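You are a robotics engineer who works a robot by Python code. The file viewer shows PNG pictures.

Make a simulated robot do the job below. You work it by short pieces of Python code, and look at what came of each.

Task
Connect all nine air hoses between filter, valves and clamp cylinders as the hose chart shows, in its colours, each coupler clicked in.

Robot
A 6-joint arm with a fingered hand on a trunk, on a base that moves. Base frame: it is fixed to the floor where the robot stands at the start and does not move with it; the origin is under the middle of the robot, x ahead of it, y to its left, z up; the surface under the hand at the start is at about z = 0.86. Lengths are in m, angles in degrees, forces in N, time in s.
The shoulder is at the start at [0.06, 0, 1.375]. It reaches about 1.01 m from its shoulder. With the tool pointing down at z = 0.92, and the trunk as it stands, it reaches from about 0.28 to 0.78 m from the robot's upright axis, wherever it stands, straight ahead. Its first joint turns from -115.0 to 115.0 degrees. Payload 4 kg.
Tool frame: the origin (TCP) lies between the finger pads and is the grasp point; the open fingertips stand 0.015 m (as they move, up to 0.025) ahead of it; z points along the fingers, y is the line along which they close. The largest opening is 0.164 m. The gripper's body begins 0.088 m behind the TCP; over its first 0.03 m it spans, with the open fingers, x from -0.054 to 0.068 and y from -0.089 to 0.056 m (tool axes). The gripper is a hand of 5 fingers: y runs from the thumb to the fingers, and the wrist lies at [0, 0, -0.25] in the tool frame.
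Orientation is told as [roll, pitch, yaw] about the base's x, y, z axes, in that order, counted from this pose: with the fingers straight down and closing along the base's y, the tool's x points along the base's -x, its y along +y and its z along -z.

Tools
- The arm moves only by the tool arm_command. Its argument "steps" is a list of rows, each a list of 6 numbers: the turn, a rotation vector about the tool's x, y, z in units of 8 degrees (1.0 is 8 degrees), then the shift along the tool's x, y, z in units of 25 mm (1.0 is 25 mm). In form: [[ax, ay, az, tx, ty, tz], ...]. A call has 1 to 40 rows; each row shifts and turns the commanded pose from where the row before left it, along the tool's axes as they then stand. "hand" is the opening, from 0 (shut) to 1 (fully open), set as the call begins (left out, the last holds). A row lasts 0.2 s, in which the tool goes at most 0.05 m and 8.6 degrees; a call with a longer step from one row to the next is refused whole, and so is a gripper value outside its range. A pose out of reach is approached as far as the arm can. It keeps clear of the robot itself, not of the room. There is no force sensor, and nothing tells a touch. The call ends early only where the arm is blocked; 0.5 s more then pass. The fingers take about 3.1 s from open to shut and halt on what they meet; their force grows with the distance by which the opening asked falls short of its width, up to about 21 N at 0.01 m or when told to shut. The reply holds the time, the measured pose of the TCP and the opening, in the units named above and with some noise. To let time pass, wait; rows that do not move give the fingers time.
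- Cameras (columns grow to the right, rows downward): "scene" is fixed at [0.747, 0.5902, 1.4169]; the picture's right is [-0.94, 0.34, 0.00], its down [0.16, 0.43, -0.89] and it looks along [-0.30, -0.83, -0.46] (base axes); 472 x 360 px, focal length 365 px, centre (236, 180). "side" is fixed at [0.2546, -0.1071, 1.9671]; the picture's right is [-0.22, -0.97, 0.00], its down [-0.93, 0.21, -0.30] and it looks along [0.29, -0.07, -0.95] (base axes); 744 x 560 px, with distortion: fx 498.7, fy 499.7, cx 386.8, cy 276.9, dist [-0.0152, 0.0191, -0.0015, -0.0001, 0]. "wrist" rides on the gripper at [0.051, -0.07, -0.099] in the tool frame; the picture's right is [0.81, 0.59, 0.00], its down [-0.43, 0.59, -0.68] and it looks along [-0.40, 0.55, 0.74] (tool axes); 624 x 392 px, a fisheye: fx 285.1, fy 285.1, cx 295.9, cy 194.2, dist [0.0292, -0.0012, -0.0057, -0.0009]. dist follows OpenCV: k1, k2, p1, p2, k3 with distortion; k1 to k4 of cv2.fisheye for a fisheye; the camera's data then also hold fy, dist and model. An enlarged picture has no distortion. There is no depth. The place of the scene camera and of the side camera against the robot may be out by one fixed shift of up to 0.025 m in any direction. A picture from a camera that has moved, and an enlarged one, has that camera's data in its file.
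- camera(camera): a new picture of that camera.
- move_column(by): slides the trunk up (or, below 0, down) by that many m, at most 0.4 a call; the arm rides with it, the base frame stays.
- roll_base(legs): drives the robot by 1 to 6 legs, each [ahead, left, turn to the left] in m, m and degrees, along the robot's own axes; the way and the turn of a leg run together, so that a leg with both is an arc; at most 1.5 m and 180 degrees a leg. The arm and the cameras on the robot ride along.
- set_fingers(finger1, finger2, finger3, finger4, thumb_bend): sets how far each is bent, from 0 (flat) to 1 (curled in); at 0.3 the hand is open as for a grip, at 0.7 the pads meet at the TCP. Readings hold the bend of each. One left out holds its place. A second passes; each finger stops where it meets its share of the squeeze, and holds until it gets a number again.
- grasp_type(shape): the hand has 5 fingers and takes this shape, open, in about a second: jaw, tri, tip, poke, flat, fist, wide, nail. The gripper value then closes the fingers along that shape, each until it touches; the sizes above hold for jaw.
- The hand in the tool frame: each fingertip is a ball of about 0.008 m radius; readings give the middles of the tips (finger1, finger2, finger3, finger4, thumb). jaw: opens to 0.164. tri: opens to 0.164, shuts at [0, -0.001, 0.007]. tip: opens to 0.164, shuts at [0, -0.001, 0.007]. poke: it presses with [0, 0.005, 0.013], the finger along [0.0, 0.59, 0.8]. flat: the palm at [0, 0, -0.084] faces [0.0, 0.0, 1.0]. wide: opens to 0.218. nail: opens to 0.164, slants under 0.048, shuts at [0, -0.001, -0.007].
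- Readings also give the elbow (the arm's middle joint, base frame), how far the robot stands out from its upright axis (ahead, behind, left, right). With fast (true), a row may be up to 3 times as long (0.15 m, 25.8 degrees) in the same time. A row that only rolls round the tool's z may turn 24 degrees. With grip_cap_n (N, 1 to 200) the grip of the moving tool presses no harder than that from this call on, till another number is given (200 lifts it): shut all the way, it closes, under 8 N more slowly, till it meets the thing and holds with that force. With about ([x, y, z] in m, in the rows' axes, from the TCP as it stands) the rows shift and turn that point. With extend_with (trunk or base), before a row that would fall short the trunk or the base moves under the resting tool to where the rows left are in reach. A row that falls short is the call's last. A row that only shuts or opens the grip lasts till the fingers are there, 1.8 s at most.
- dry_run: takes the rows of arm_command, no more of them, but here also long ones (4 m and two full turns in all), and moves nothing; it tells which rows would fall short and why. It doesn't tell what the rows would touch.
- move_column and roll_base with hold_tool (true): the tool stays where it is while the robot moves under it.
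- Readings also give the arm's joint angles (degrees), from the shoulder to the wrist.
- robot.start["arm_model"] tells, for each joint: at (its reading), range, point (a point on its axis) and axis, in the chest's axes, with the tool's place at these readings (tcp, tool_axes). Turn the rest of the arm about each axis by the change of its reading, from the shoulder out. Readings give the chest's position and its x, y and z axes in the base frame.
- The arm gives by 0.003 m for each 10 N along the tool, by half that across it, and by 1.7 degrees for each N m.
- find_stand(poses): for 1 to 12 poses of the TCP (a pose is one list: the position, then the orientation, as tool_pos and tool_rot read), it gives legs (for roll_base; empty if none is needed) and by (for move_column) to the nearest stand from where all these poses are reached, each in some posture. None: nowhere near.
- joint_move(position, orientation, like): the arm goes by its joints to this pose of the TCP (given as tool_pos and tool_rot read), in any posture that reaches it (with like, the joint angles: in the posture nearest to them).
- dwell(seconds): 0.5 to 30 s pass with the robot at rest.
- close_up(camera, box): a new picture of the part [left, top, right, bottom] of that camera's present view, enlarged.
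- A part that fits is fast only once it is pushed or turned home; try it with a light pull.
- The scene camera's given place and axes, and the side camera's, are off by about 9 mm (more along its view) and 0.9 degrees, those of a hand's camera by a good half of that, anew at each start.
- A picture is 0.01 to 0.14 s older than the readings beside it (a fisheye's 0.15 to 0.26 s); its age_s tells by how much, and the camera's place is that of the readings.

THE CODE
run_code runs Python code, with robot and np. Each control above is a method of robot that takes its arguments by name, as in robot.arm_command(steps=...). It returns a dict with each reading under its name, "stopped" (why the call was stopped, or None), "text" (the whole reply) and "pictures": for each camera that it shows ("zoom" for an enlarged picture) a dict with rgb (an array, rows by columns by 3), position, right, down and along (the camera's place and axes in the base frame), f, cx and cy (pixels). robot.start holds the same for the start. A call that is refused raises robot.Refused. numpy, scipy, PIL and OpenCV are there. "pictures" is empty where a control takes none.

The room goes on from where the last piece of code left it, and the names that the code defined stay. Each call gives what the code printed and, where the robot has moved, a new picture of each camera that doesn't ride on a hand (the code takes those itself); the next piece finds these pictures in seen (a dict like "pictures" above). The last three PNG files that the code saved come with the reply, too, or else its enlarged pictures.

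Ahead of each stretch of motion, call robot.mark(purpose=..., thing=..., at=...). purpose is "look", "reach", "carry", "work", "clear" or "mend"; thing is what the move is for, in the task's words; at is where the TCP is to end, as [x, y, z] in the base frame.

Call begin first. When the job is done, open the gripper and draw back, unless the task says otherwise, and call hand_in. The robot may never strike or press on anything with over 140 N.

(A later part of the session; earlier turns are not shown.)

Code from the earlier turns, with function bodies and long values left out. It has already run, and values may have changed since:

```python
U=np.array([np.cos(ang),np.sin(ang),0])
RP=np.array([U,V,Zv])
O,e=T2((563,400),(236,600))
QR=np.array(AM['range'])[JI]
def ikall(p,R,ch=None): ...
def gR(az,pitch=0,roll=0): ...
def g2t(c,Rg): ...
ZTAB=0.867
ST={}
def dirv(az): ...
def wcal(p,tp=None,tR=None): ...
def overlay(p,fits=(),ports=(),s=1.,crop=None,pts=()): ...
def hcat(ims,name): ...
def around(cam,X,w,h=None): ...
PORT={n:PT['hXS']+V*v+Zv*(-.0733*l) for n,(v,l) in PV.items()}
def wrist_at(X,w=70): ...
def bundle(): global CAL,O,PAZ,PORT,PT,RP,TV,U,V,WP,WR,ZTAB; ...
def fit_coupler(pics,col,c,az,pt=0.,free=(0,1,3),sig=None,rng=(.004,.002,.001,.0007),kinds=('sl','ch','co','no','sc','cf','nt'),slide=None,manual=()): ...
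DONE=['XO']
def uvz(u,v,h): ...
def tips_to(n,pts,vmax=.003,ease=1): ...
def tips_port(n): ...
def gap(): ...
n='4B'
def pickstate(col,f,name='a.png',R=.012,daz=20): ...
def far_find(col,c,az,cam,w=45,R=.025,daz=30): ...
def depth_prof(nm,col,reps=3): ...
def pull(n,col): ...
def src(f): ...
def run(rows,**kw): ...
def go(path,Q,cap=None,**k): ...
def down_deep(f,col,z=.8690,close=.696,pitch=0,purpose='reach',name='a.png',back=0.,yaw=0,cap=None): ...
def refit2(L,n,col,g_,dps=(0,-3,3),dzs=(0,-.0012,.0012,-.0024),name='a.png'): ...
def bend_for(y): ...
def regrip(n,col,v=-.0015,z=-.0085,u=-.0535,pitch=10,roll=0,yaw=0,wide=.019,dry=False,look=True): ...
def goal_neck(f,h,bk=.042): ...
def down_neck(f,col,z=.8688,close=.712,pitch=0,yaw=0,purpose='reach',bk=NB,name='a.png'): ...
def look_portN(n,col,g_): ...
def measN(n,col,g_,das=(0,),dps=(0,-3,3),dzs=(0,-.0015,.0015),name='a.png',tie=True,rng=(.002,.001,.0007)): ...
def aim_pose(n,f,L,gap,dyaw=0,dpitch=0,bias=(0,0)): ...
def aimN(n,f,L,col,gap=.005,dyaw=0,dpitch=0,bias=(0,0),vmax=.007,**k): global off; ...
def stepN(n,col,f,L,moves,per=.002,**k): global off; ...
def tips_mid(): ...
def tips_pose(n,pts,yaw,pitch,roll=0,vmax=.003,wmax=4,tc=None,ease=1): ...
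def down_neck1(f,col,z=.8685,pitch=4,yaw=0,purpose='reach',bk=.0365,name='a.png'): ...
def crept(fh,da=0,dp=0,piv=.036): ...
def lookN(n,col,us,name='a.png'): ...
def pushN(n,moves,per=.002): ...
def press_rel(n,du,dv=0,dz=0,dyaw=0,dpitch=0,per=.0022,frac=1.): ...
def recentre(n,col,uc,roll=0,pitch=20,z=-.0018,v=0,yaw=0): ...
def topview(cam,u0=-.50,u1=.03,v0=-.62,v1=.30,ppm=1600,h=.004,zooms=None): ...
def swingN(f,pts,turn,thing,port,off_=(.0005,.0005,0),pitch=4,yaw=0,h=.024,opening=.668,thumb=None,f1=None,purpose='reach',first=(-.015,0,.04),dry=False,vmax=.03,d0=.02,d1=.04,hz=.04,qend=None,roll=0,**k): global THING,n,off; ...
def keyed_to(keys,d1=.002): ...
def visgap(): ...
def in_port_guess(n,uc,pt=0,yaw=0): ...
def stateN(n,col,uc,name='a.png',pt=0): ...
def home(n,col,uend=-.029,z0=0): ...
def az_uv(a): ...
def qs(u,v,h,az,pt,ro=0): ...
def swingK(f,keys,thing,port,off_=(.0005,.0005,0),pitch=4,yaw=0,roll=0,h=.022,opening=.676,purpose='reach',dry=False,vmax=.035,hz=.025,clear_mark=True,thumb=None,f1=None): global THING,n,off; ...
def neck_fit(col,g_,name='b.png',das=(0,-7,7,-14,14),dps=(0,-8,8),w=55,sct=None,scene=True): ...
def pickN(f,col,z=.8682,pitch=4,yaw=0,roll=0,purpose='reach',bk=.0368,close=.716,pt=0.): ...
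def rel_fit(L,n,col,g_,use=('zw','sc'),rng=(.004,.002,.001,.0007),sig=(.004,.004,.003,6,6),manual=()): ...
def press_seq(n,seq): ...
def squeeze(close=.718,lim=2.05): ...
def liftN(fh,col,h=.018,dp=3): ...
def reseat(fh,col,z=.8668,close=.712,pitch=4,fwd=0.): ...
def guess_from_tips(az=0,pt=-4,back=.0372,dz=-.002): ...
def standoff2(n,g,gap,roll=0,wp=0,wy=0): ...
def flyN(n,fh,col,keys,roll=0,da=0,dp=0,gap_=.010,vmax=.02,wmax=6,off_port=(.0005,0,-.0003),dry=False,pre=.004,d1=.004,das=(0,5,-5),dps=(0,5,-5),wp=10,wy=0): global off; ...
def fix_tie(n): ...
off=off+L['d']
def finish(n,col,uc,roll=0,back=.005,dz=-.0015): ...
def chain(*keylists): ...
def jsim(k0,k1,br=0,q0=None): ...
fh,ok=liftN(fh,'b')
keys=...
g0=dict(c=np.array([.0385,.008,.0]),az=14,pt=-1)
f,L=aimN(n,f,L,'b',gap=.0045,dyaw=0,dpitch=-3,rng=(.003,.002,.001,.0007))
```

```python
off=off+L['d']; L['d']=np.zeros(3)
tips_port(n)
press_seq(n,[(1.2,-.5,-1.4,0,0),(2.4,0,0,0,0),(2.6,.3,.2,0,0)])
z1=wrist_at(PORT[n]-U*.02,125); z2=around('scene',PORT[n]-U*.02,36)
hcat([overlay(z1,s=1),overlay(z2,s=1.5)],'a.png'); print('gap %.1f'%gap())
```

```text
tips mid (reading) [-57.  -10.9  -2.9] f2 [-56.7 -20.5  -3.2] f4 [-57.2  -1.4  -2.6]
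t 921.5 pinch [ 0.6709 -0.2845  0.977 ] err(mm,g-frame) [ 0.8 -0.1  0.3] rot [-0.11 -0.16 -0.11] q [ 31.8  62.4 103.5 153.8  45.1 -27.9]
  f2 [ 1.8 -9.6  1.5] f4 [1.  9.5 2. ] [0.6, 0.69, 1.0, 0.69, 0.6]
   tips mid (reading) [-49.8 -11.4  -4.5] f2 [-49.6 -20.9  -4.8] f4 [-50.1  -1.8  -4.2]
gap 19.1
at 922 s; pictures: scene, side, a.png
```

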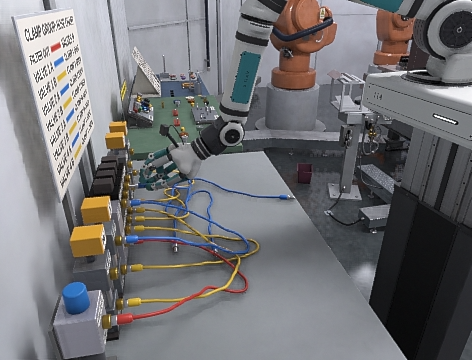

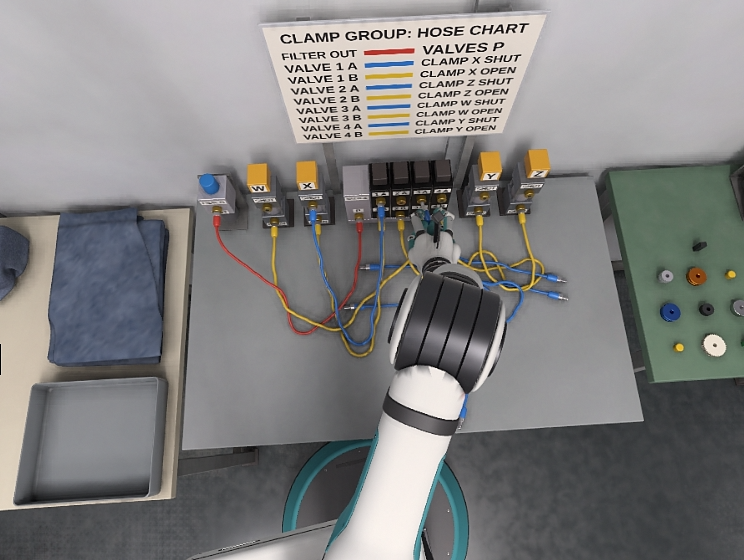

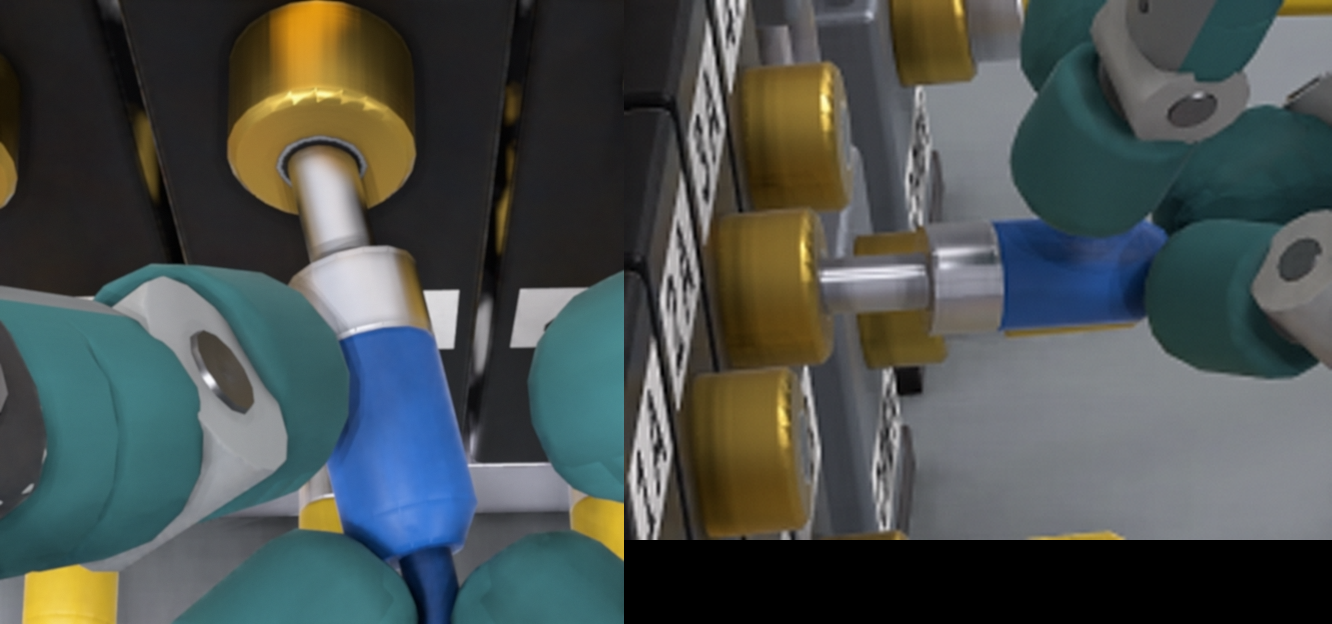

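```python
press_seq(n,[(1.6,1.6,1.,0,0),(1.4,3,1.8,0,1),(1.6,3.4,2,.4,1),(2,3,1.8,.4,1),(2,.4,.3,0,1)])
u=lookN(n,'b',(-.005,-.007,-.009,-.011))
```

```text
t 923.5 pinch [ 0.679  -0.2732  0.9839] err(mm,g-frame) [-1.8  1.   0.9] rot [ 0.04  0.03 -0.16] q [ 30.9  63.3 103.6 154.6  49.7 -28.6]
  f2 [ 0.6 -8.7  1.4] f4 [0.8 8.4 0.9] [0.6, 0.69, 1.0, 0.69, 0.6]
   tips mid (reading) [-44.4   1.1   1.6] f2 [-44.6  -7.5   1.7] f4 [-44.2   9.6   1.6]
   collar u -6.6 pitch 1.9 [29] give [-2.   1.   0.5]
gap 17.1
at 923 s; pictures: scene, side, a.png
```

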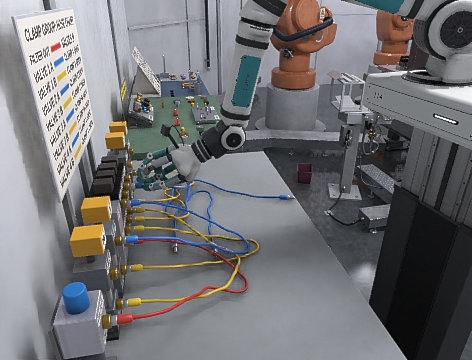

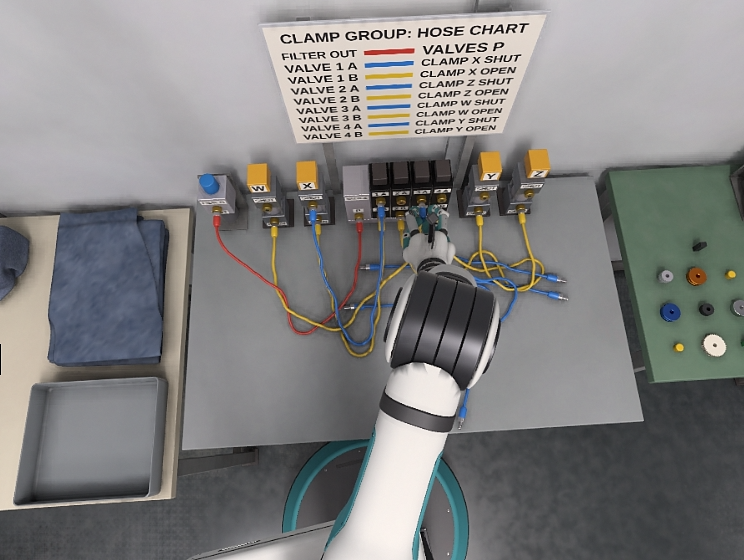

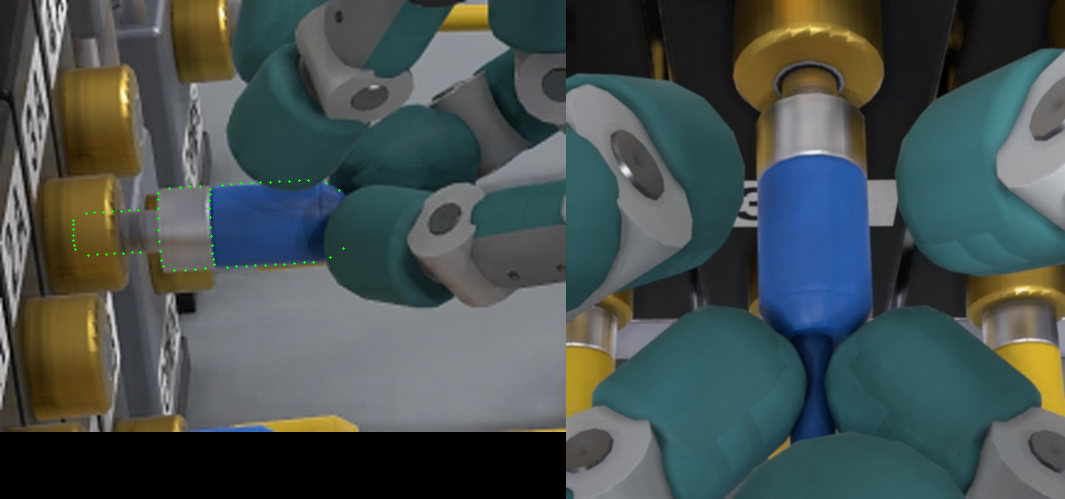

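```python
ok=finish(n,'b',u,back=.003); print(ok)
```

```text
t 924.0 pinch [ 0.6772 -0.2723  0.983 ] err(mm,g-frame) [-0.6  1.6  1.2] rot [-0.01 -0.08 -0.09] q [ 31.   63.5 103.7 154.6  50.1 -28.8]
  f2 [ 0.8 -9.7  1.6] f4 [1.5 8.8 2.3] [0.6, 0.69, 1.0, 0.69, 0.6]
   tips mid (reading) [-46.1   1.3   1.6] f2 [-46.4  -7.9   1.1] f4 [-45.8  10.6   2.1]
t 925.7 pinch [ 0.6773 -0.2721  0.9822] err(mm,g-frame) [1.3 2.  0.2] rot [ 0.   -0.02 -0.08] q [ 31.5  66.7 103.4 156.1  59.  -31.7]
  f2 [  0.1 -15.4   0.4] f4 [-0.6 15.4  0.4] [0.6, 0.66, 1.0, 0.66, 0.6]
   tips mid (reading) [-47.1   2.1  -1.1] f2 [-46.8 -13.3  -0.9] f4 [-47.4  17.5  -1.2]
  f2 [  1.5 -10.    0.6] f4 [0.9 8.7 1.7] [0.6, 0.68, 1.0, 0.69, 0.6]
   tips mid (reading) [-46.5   1.5  -0.1] f2 [-46.1  -7.9  -0.5] f4 [-47.   10.8   0.3]
   collar u -6.6 pitch 1.8 [30] give [0.6 2.  0.4]
gap 18.7
t 928.3 pinch [ 0.6852 -0.2752  0.9841] err(mm,g-frame) [-7.7  0.2  2.5] rot [ 0.06  0.43 -0.18] q [ 30.9  66.9 101.5 156.3  56.9 -30.9]
  f2 [ 2.3 -8.3  3.3] f4 [1.1 9.2 3.2] [0.6, 0.69, 1.0, 0.7, 0.6]
   tips mid (reading) [-37.9   0.8   4.2] f2 [-37.4  -8.    4.4] f4 [-38.4   9.5   4. ]
   collar u -0.8 pitch -1.1 [28] give [-8.1  0.2 -0.2]
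gap 17.5
3A sleeve front -9.82 boss front -0.58 -> 9.24 [9.22 9.26]
False
at 928 s; pictures: scene, side, c.png, b.png
```

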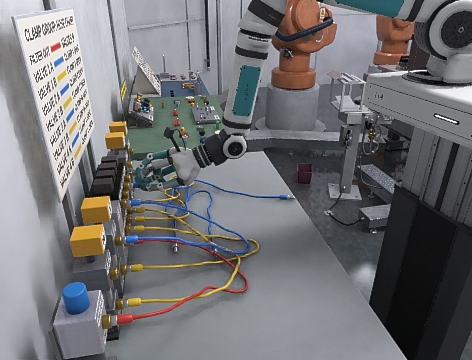

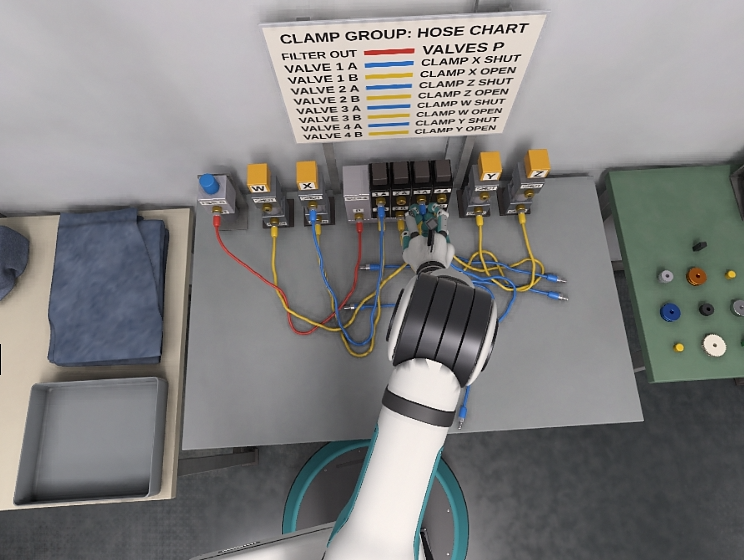

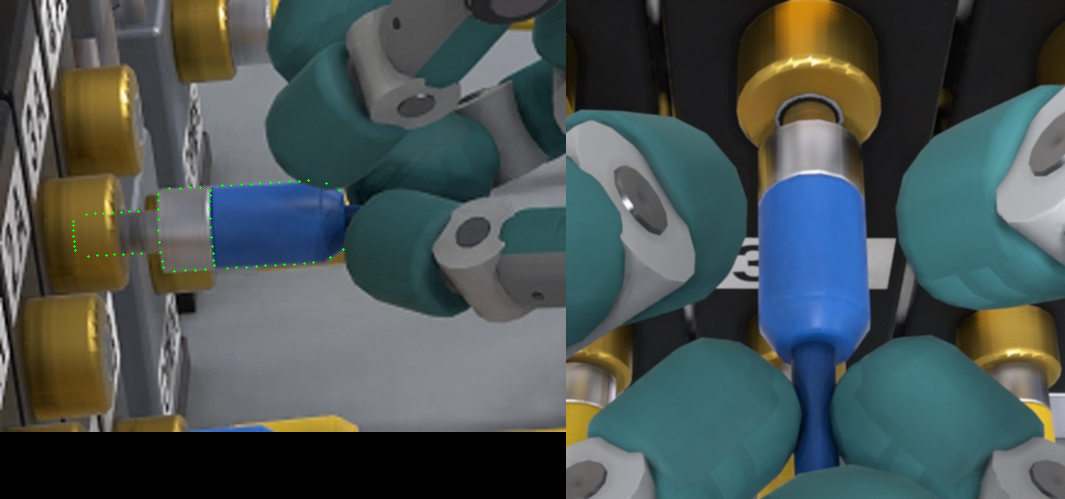

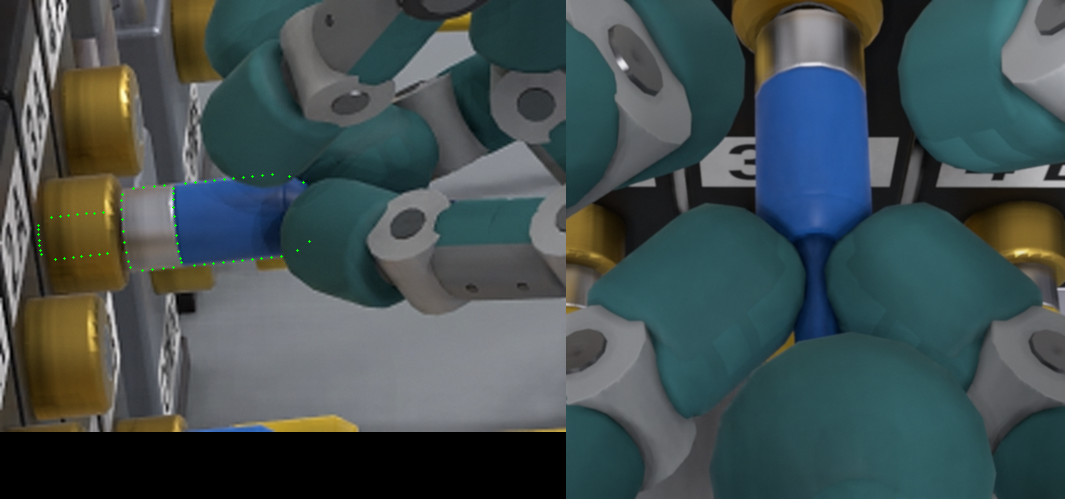

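```python
tips_to(n,[(-.0285,0,-.0005),(-.026,0,-.0008)]); m=tips_port(n)
u=lookN(n,'b',(-.0003,-.001,-.002),'b.png'); d=depth_prof(n,'b',2)
if u>-.0008 and 8.5<d<9.08:
    d=pull(n,'b'); print('SEATED' if d<9.08 else 'CAME OUT',d)
```

```text
t 929.2 pinch [ 0.6889 -0.2757  0.9827] err(mm,g-frame) [-6.4  0.4  2.7] rot [ 0.04  0.24 -0.06] q [ 30.8  67.1 101.  156.4  56.9 -30.8]
  f2 [ 0.2 -9.   0.4] f4 [-0.1  8.3  2. ] [0.6, 0.69, 1.0, 0.7, 0.6]
   tips mid (reading) [-35.    0.1   0.3] f2 [-34.6  -8.6  -0.4] f4 [-35.4   8.7   1. ]
   collar u -0.0 pitch 0.7 [30] give [-6.9  0.4  0.4]
gap 17.4
3A sleeve front -9.04 boss front -0.01 -> 9.03 [9.03 9.02]
t 930.8 pinch [ 0.6796 -0.2741  0.9846] err(mm,g-frame) [2.5 0.3 0.7] rot [ 0.13  0.   -0.02] q [ 31.5  66.6 103.2 156.   58.8 -31.5]
  f2 [  1.8 -10.2   0.2] f4 [ 2.2 10.3  0.8] [0.6, 0.68, 1.0, 0.68, 0.6]
   tips mid (reading) [-42.4   0.5   2.2] f2 [-42.5  -9.8   1.9] f4 [-42.3  10.7   2.6]
   collar u -0.1 pitch 0.8 [34] give [2.1 0.3 1.5]
3A sleeve front -9.05 boss front -0.01 -> 9.04 [9.04]
SEATED 9.036414083584145
at 931 s; pictures: scene, side, b.png, a.png
```

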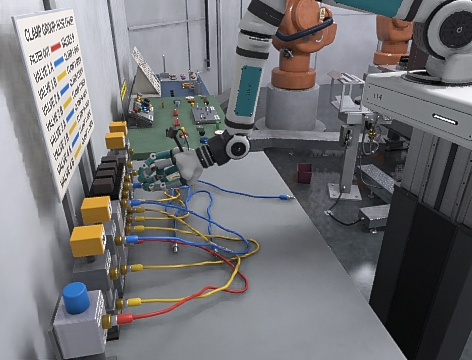

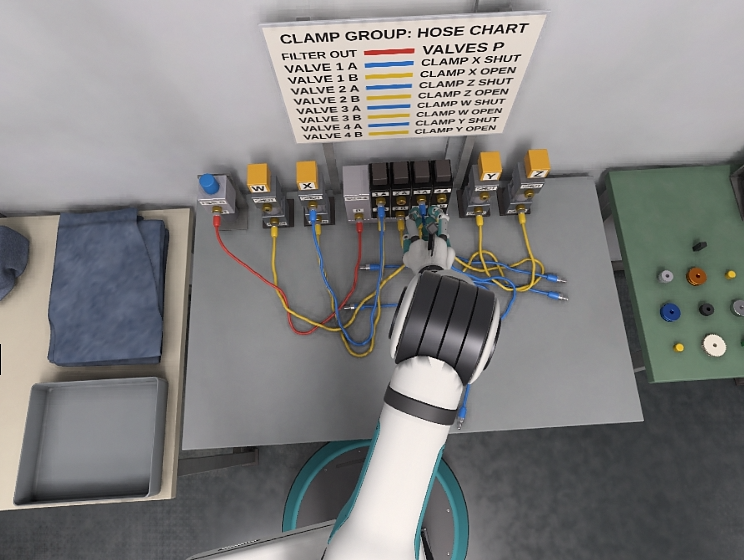

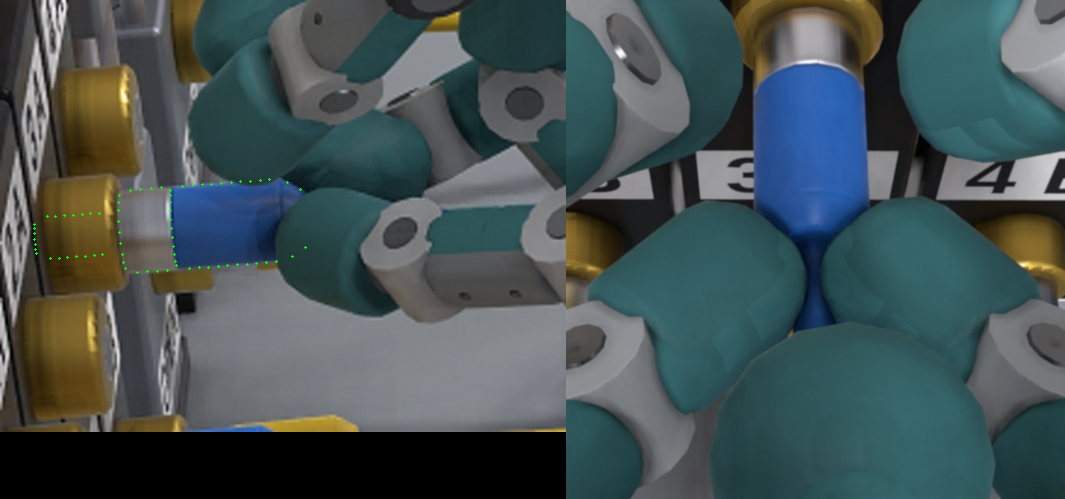

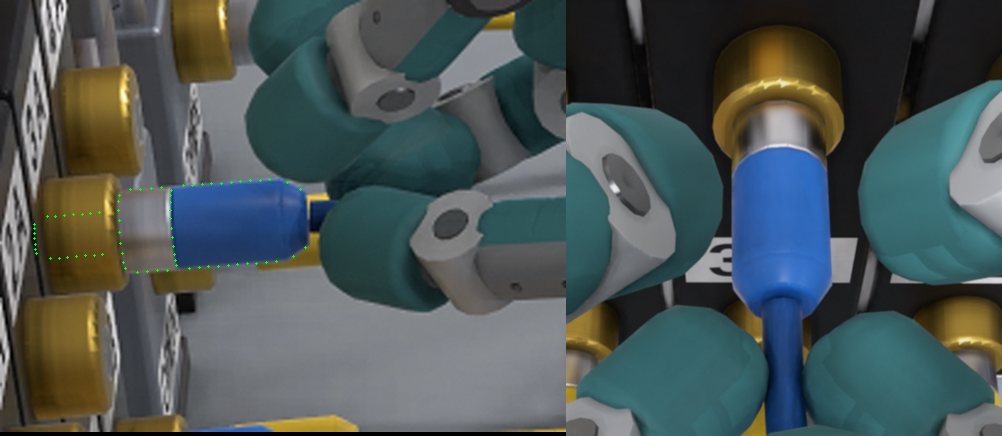

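```python
print(type(DONE)); 
DONE.add('3A') if isinstance(DONE,set) else (DONE.append('3A') if isinstance(DONE,list) else DONE.update({'3A':'b'}))
print(DONE)
topview('side',-.55,.1,-.72,.32,1000).save('c.png')
topview('scene',-.55,.0,-.7,.0,1300).save('b.png')
```

```text
<class 'list'>
['XO', 'P', '1B', '2B', '4B', 'YO', 'ZO', '3B', 'WO', 'F', 'XS', '1A', '3A']
at 931 s; pictures: c.png, b.png
```

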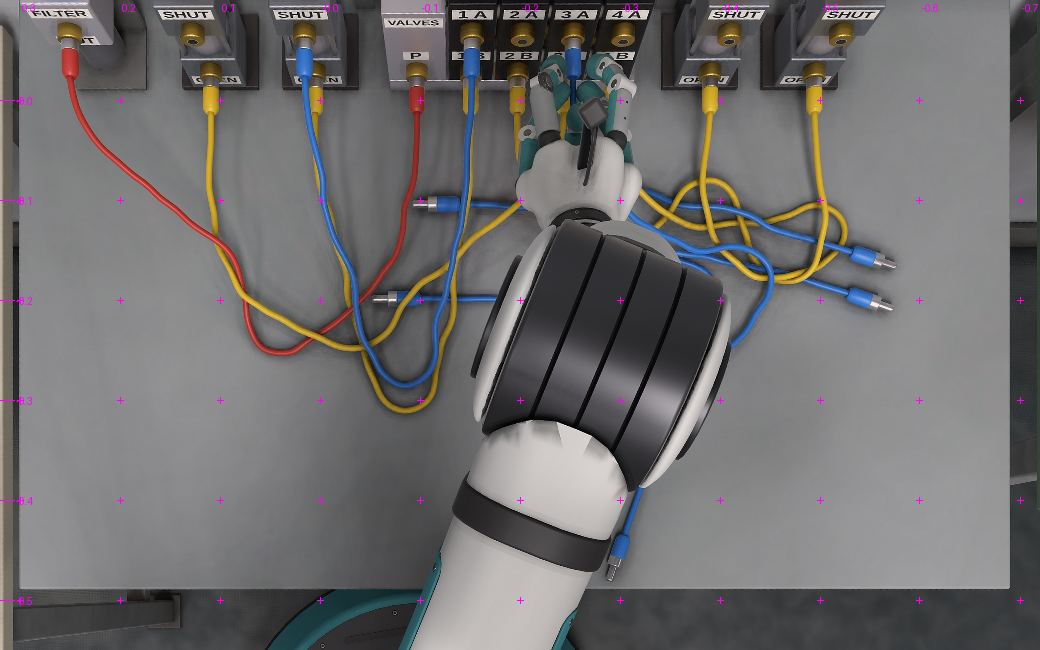

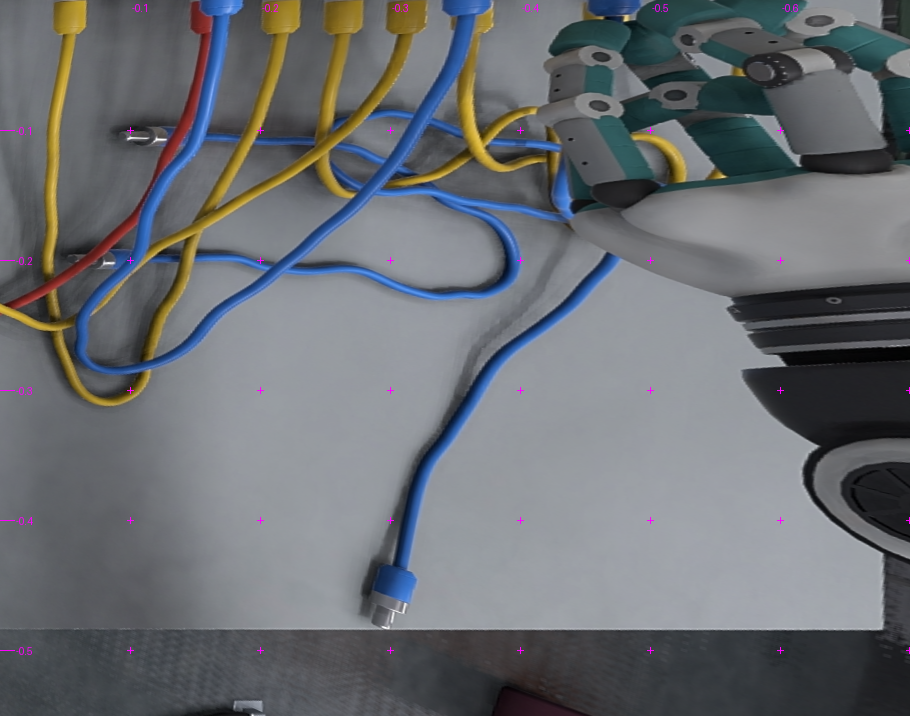

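```python
f,im=far_find('b',uvz(-.463,-.296,.0073),152,'scene'); im.save('c.png'); print(f['c'],f['az'],RP@(f['c']-O))
qs(-.428,-.307,.008,f['az'],4)
for ro in (0,10,15,20,25,30):
    row=[]
    for yw in (0,5,10,15):
        for pt,u in ((8,-.06),(20,-.03)):
            p,R=g2t(uvz(u,.10,.12),gR(PAZ+yw,pt,ro)); s=ikall(p,R)[0][0]; row.append(int(s[3]%360))
    print(ro,row)
print(QR)
```

```text
b collar uv [-0.4652 -0.2908] az 150.6 [54] 0.91
[ 0.2557 -0.2552  0.8683] 150.58656667941563 [-0.4652 -0.2908 -0.1152]
(-0.428, -0.307, 0.008, np.float64(150.58656667941563), 4, 0) [([43, 81, 75, -11, 75, -42], True), ([43, 81, 75, 169, -75, 138], False)]
0 [207, 204, 198, 196, 189, 187, 180, 179]
10 [192, 192, 183, 183, 174, 175, 166, 167]
15 [185, 186, 176, 178, 168, 169, 159, 161]
20 [179, 180, 170, 172, 161, 164, 153, 155]
25 [173, 175, 164, 166, 156, 158, 147, 150]
30 [167, 170, 159, 161, 150, 153, 142, 145]
[[-112.  112.]
 [ -18.  155.]
 [   2.  147.]
 [-164.  164.]
 [ -81.   81.]
 [-172.  172.]]
at 931 s; pictures: c.png
```

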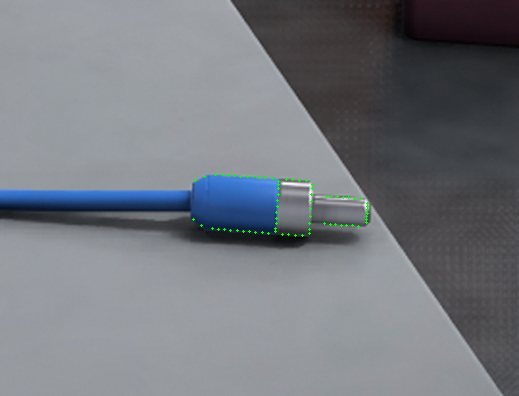

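```python
keys=[(-.06,-.24,.168,-6,15),(-.20,-.25,.175,42,5),(-.36,-.285,.115,112,0),(-.418,-.305,.068,143,3)]
swingK(f,keys,'blue hose coupler for CLAMP W SHUT','WS',opening=.674,dry=True)
```

```text
q min [ 32.  53.  79. -11.  50. -41.] max [ 54.  79. 113. 156.  78.  -8.] end [ 43.  79.  79. -11.  74. -41.] ok True
max u (mm) [ -25.  -42.  -83. -125. -169. -206. -233. -215. -200. -193. -193.] worst -25
min h (mm) [108. 150. 161. 163. 159. 145. 128. 111.  87.  56.  12.] worst 12
nose pitch [20, 15, 11, 7, 5, 3, 1, 0, 1, 3, 4]
rows 24
at 931 s; pictures: none, as the robot has not moved
```

```python
keys=[(-.06,-.24,.168,-6,15),(-.20,-.25,.175,42,0),(-.36,-.285,.115,112,-5),(-.418,-.305,.068,143,1)]
swingK(f,keys,'blue hose coupler for CLAMP W SHUT','WS',opening=.674)
f=pickstate('b',f)
topview('side',-.55,.1,-.72,.32,1000).save('c.png')
```

```text
q min [ 32.  51.  79. -11.  47. -41.] max [ 52.  79. 113. 156.  75.  -5.] end [ 43.  79.  79. -11.  74. -41.] ok True
t 936.9 pinch [ 0.2862 -0.2737  0.8836] err(mm,g-frame) [1.  0.6 0.5] rot [-0.33 -0.25  0.08] q [ 43.   78.7  78.6 -11.   74.4 -41.7]
  f2 [  0.5 -12.7   0.4] f4 [ 0.  13.8  0.5] [0.6, 0.67, 1.0, 0.67, 0.6]
b collar uv [-0.4623 -0.2936] az 151.4 [55] 0.78
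pinch goal in hand frame [ 11.1   1.4 -14.8] daz 0.8 | hand higher than thought: camera 3.4 reading 0.5
at 937 s; pictures: scene, side, a.png, c.png
```

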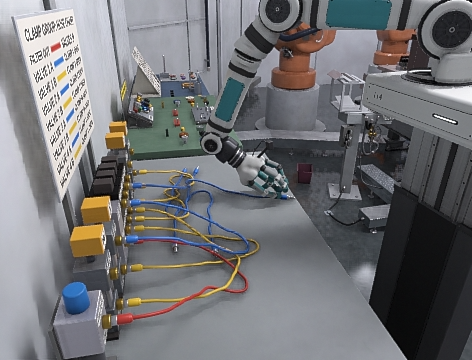

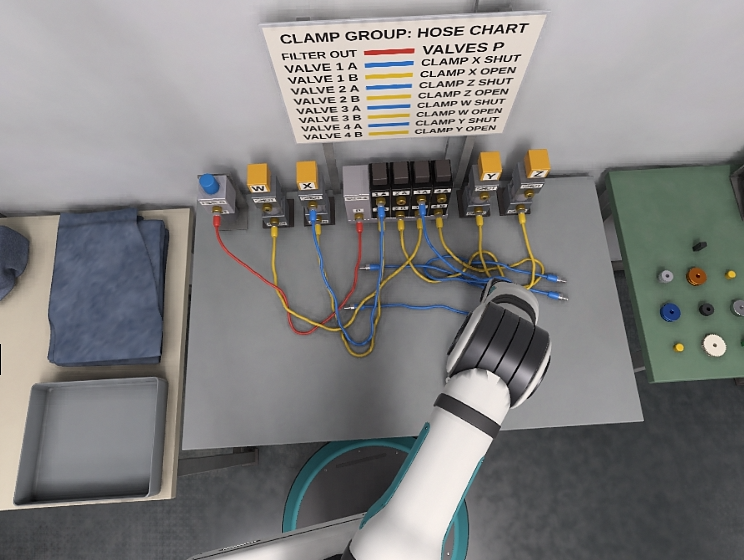

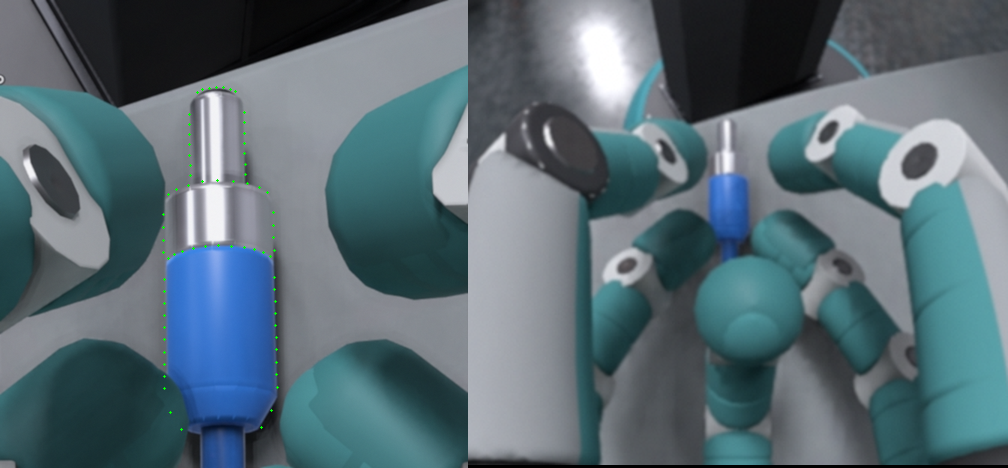

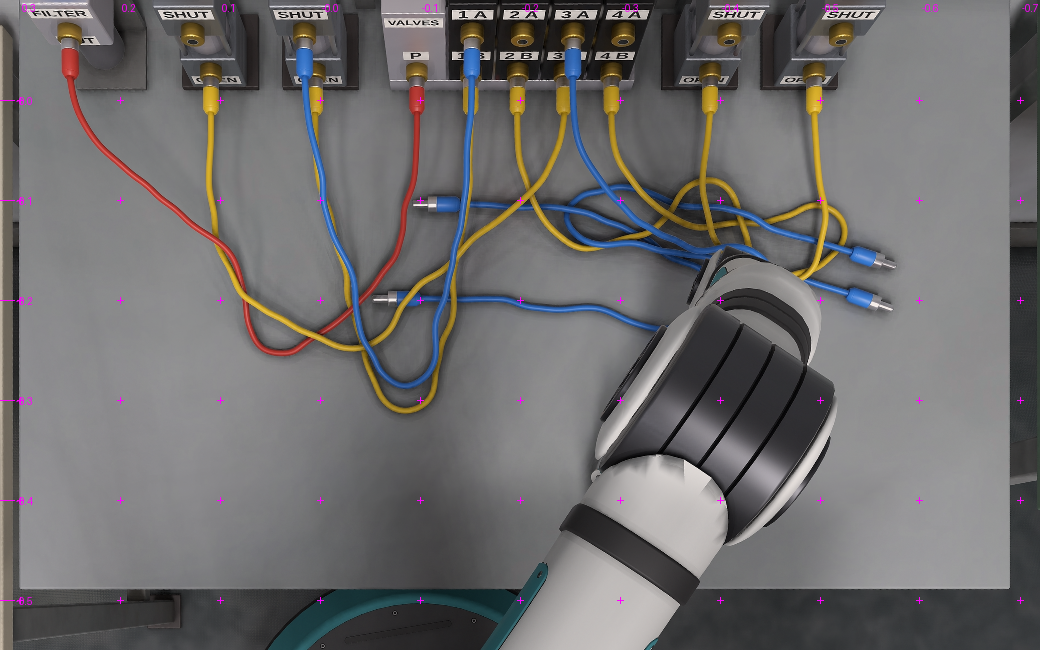

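```python
z=wrist_at(np.array(f['c'])-dirv(f['az'])*.010,110); zw=wcal(z,ST['cp']+off,ST['cR']); zs=around('scene',np.array(f['c'])-dirv(f['az'])*.02,30)
g1=fit_coupler([zw],'b',f['c'],f['az'],0,free=(0,1,2,3,4),sig=(.004,.004,.01,6,6)); print('wrist',RP@(g1['c']-O),g1['c'][2]-ZTAB,g1['az'],g1['pt'],g1['n'],g1['inl'])
g2=fit_coupler([zs],'b',f['c'],f['az'],0,free=(0,1,4),sig=(.004,.004,.01,6,6)); print('scene',RP@(g2['c']-O),g2['c'][2]-ZTAB,g2['az'],g2['pt'],g2['n'],g2['inl'])
hcat([overlay(zw,[g1],s=1),overlay(zs,[g2],s=1.7)],'a.png')
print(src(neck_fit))
```

```text
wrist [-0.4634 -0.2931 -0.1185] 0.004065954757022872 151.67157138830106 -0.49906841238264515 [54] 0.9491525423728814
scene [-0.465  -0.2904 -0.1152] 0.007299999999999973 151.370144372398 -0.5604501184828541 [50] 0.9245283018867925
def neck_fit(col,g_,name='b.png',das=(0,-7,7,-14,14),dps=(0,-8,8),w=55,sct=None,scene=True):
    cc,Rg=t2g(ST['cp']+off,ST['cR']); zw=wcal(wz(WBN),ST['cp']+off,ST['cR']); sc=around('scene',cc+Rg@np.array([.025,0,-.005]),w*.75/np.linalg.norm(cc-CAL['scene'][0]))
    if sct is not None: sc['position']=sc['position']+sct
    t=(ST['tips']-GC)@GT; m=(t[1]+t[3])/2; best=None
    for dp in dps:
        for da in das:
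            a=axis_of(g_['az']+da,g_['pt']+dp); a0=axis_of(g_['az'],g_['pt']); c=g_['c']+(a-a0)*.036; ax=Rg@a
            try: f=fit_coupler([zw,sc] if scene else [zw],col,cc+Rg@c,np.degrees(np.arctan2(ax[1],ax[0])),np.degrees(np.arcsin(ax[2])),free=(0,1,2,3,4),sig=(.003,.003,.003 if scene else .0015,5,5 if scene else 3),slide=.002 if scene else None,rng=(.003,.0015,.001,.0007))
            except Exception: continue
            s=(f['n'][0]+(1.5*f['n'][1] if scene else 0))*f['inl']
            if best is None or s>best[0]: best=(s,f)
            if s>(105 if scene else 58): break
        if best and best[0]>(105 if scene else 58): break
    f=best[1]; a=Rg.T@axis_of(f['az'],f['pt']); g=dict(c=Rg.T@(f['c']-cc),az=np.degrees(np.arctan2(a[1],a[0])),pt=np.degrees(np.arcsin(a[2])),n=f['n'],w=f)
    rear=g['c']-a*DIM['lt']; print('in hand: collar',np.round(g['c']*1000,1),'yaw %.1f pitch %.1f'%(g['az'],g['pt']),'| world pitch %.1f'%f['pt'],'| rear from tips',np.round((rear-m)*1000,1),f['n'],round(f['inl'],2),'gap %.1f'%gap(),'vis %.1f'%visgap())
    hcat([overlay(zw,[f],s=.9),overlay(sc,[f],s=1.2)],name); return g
at 937 s; pictures: a.png
```

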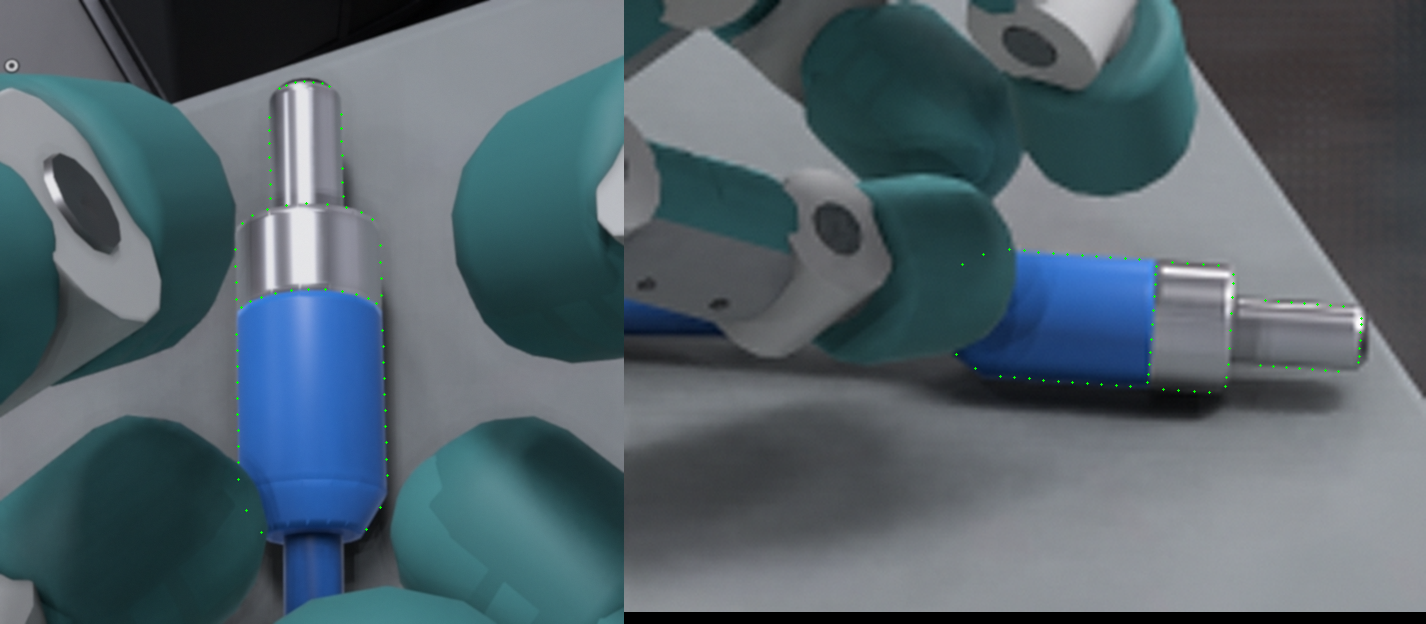

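```python
f['c']=np.r_[(np.array(f['c'])[:2]+g1['c'][:2])/2,f['c'][2]]; f['az']=151.5
fh,ok=pickN(f,'b',bk=.0362,z=.8668,close=.714); print(ok)
```

```text
t 938.5 pinch [ 0.2883 -0.2761  0.867 ] err(mm,g-frame) [0.5 0.5 0.3] rot [-0.38 -0.17 -0.07] q [ 42.7  81.3  75.7 -11.4  74.6 -41.9]
  f2 [ -0.2 -13.8   1.6] f4 [ 0.2 13.3  0.8] [0.6, 0.67, 1.0, 0.67, 0.6]
in hand: collar [37.2 -0.3 -3.3] yaw 0.3 pitch -4.1 | world pitch -0.1 | rear from tips [ 4.9 -0.3 -2.1] [62] 0.96 gap 27.1 vis 7.2
  f2 [  1.7 -10.3   0.3] f4 [1.6 9.9 1.8] [0.6, 0.69, 1.0, 0.69, 0.6]
  vis 1.85
in hand: collar [39.7 -1.1 -3.2] yaw -1.5 pitch -3.8 | world pitch 0.2 | rear from tips [ 5.7 -0.  -2.1] [60] 0.98 gap 20.2 vis 2.3
True
at 940 s; pictures: scene, side, a.png, b.png
```

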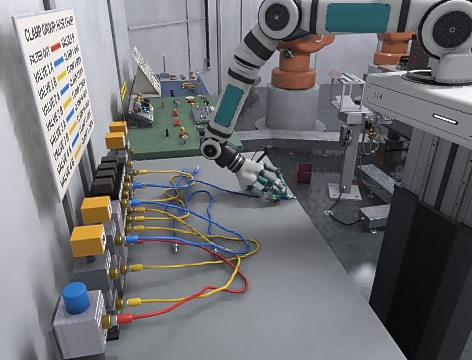

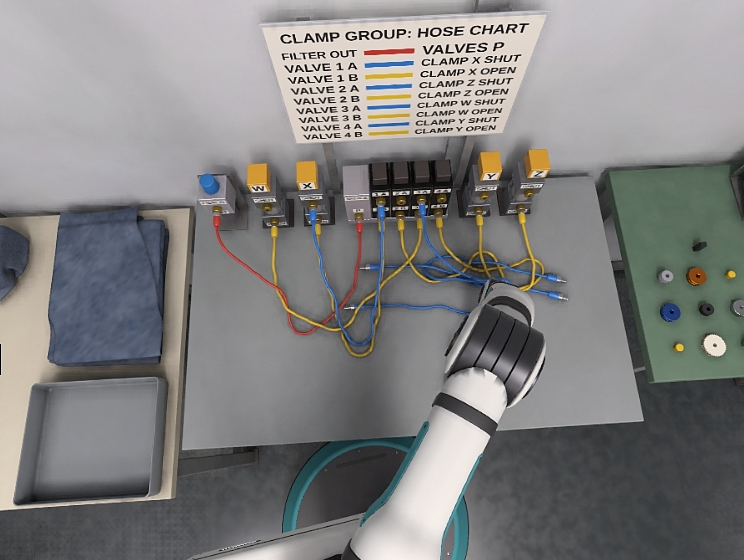

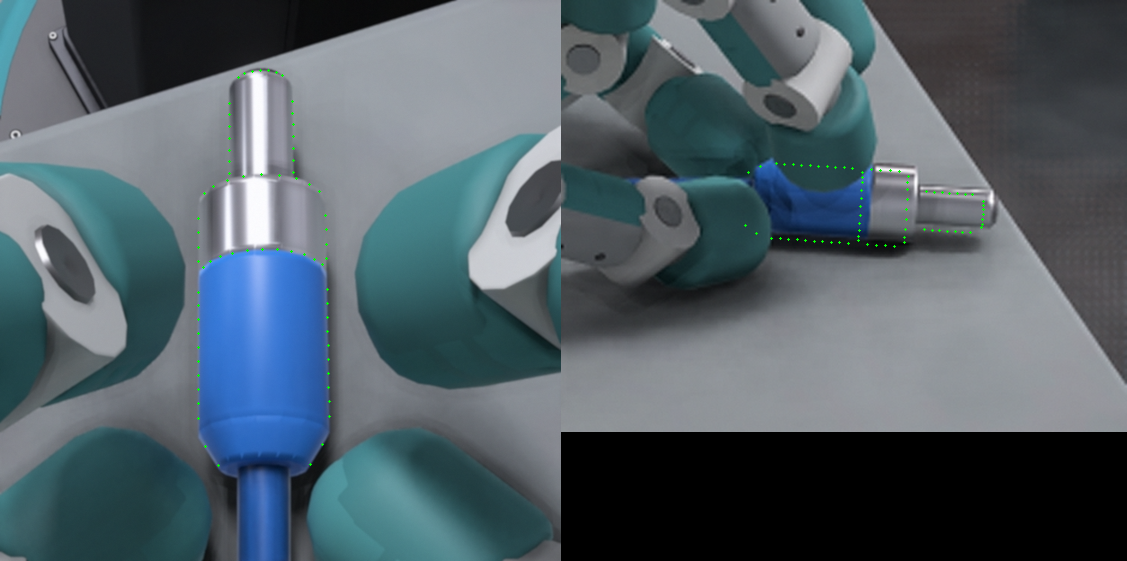

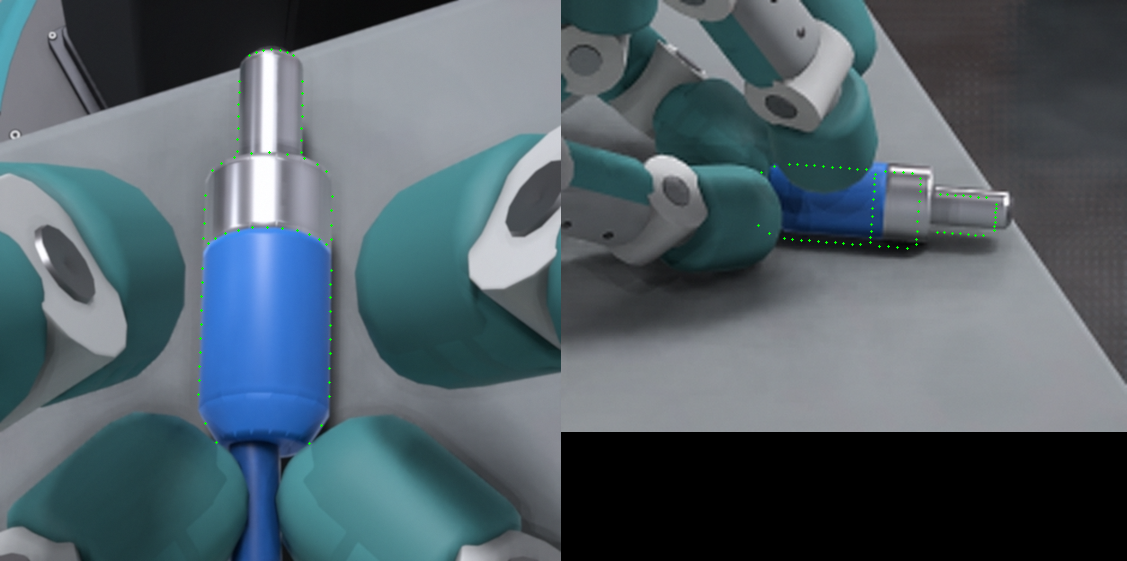

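```python
fh,ok=liftN(fh,'b',dp=1)
keys=[(-.42,-.24,.05,135,4,0),(-.39,-.10,.088,106,7,0),(-.335,.05,.122,82,13,0),(-.255,.18,.15,56,20,4),(-.155,.195,.168,27,24,14),(-.098,.135,.156,8,20,24)]
if ok: flyN(n,fh,'b',keys,roll=28,da=7-fh['az'],dp=-3-fh['pt'],wp=12,wy=16,dry=True,gap_=.012)
```

```text
t 941.3 pinch [ 0.2887 -0.2767  0.8849] err(mm,g-frame) [-0.1  0.8  0.3] rot [-0.17  0.35 -0.11] q [ 42.7  79.   77.6 -11.4  75.4 -41.9]
  f2 [ 2.1 -7.   1.7] f4 [ 2.5 12.2  1.9] [0.6, 0.69, 1.0, 0.67, 0.6]
in hand: collar [40.7  1.3 -9.2] yaw -1.7 pitch -8.6 | world pitch -3.6 | rear from tips [ 6.4 -0.4 -6.1] [59] 0.95 gap 19.2 vis 2.1
held True
q min [ -2.  60.  78. -12.  57. -42.] max [ 43.  79. 121. 155.  76.   1.] end [  5.  66. 106. 153.  57.   1.] ok True
max u (mm) [-188. -208. -231. -253. -266. -267. -238. -199. -126.  -66.  -26.] worst -26
min h (mm) [ 14.  40.  61.  80.  97. 113. 127. 137. 142. 127.  88.] worst 14
nose pitch [5, 4, 5, 7, 10, 13, 17, 21, 24, 20, 11]
rows 41
[[ 42  73  87   2  72 -35]
 [ 38  65 104  32  65 -28]
 [ 25  60 117  71  62 -33]
 [  6  60 120 115  68 -32]
 [ -2  61 117 145  71 -21]
 [  0  63 112 154  67 -10]]
at 941 s; pictures: scene, side, c.png
```

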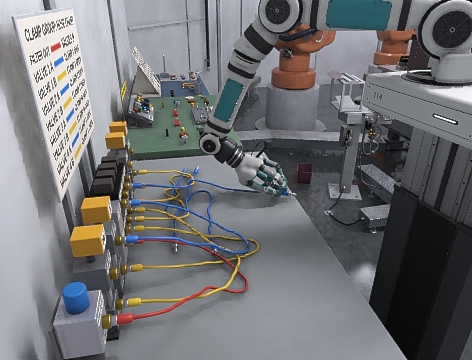

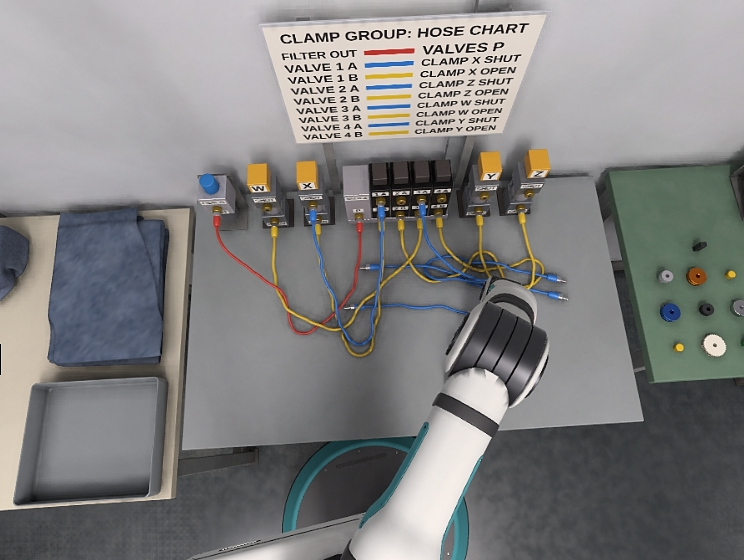

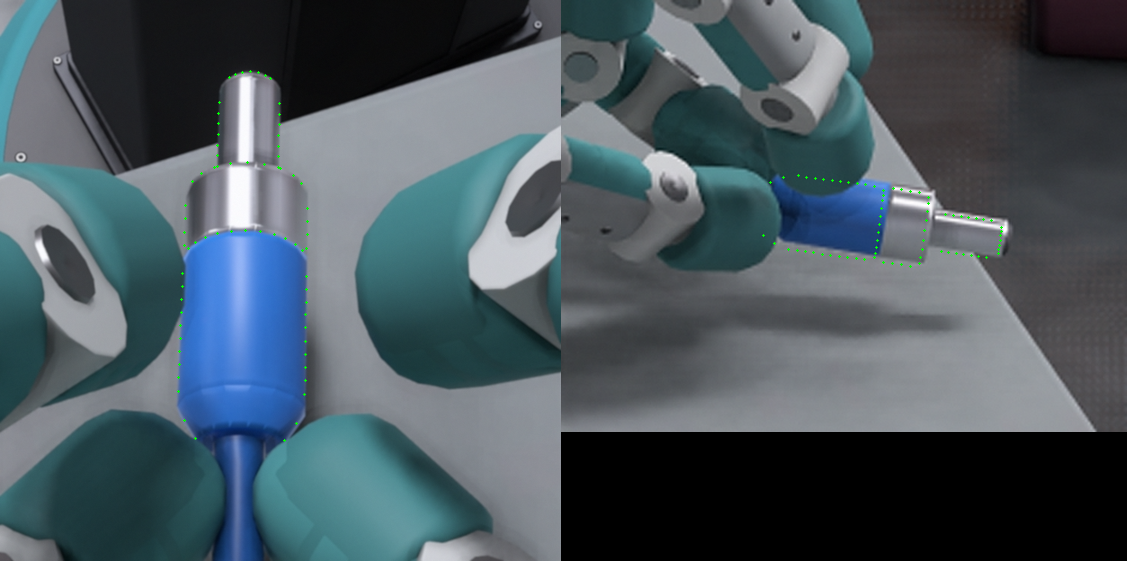

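```python
f,L=flyN(n,fh,'b',keys,roll=28,da=7-fh['az'],dp=-3-fh['pt'],wp=12,wy=15,gap_=.012,vmax=.021,wmax=6.3,off_port=(.0005,0,.0005))
```

```text
q min [ -2.  60.  78. -12.  57. -42.] max [ 43.  79. 121. 156.  76.   0.] end [  4.  66. 106. 155.  57.   0.] ok True
t 950.3 pinch [0.7121 0.046  0.9744] err(mm,g-frame) [ 0.6 -0.2  0.9] rot [-0.11  0.05  0.19] q [  4.4  65.5 106.3 154.3  57.5   0.3]
  f2 [ 2.8 -8.6  0.1] f4 [ 2.6 10.8  1.1] [0.6, 0.68, 1.0, 0.68, 0.6]
vis 1.96
scene tie [-0.8 -0.   0. ] 28 0.03
cam shift [-0.2 -0.2 -0.4] hole (boss [-0.1 -0.2 -0.2]) slide -2.1 | tip u,v,z [-15.2   3.2   0.9] yaw 20.6 pitch 12.4 [31, 54] 1.0 | in hand [38.9  9.5 -5.4] 12.0 -5.1
gap 19.4
at 950 s; pictures: scene, side, a.png
```

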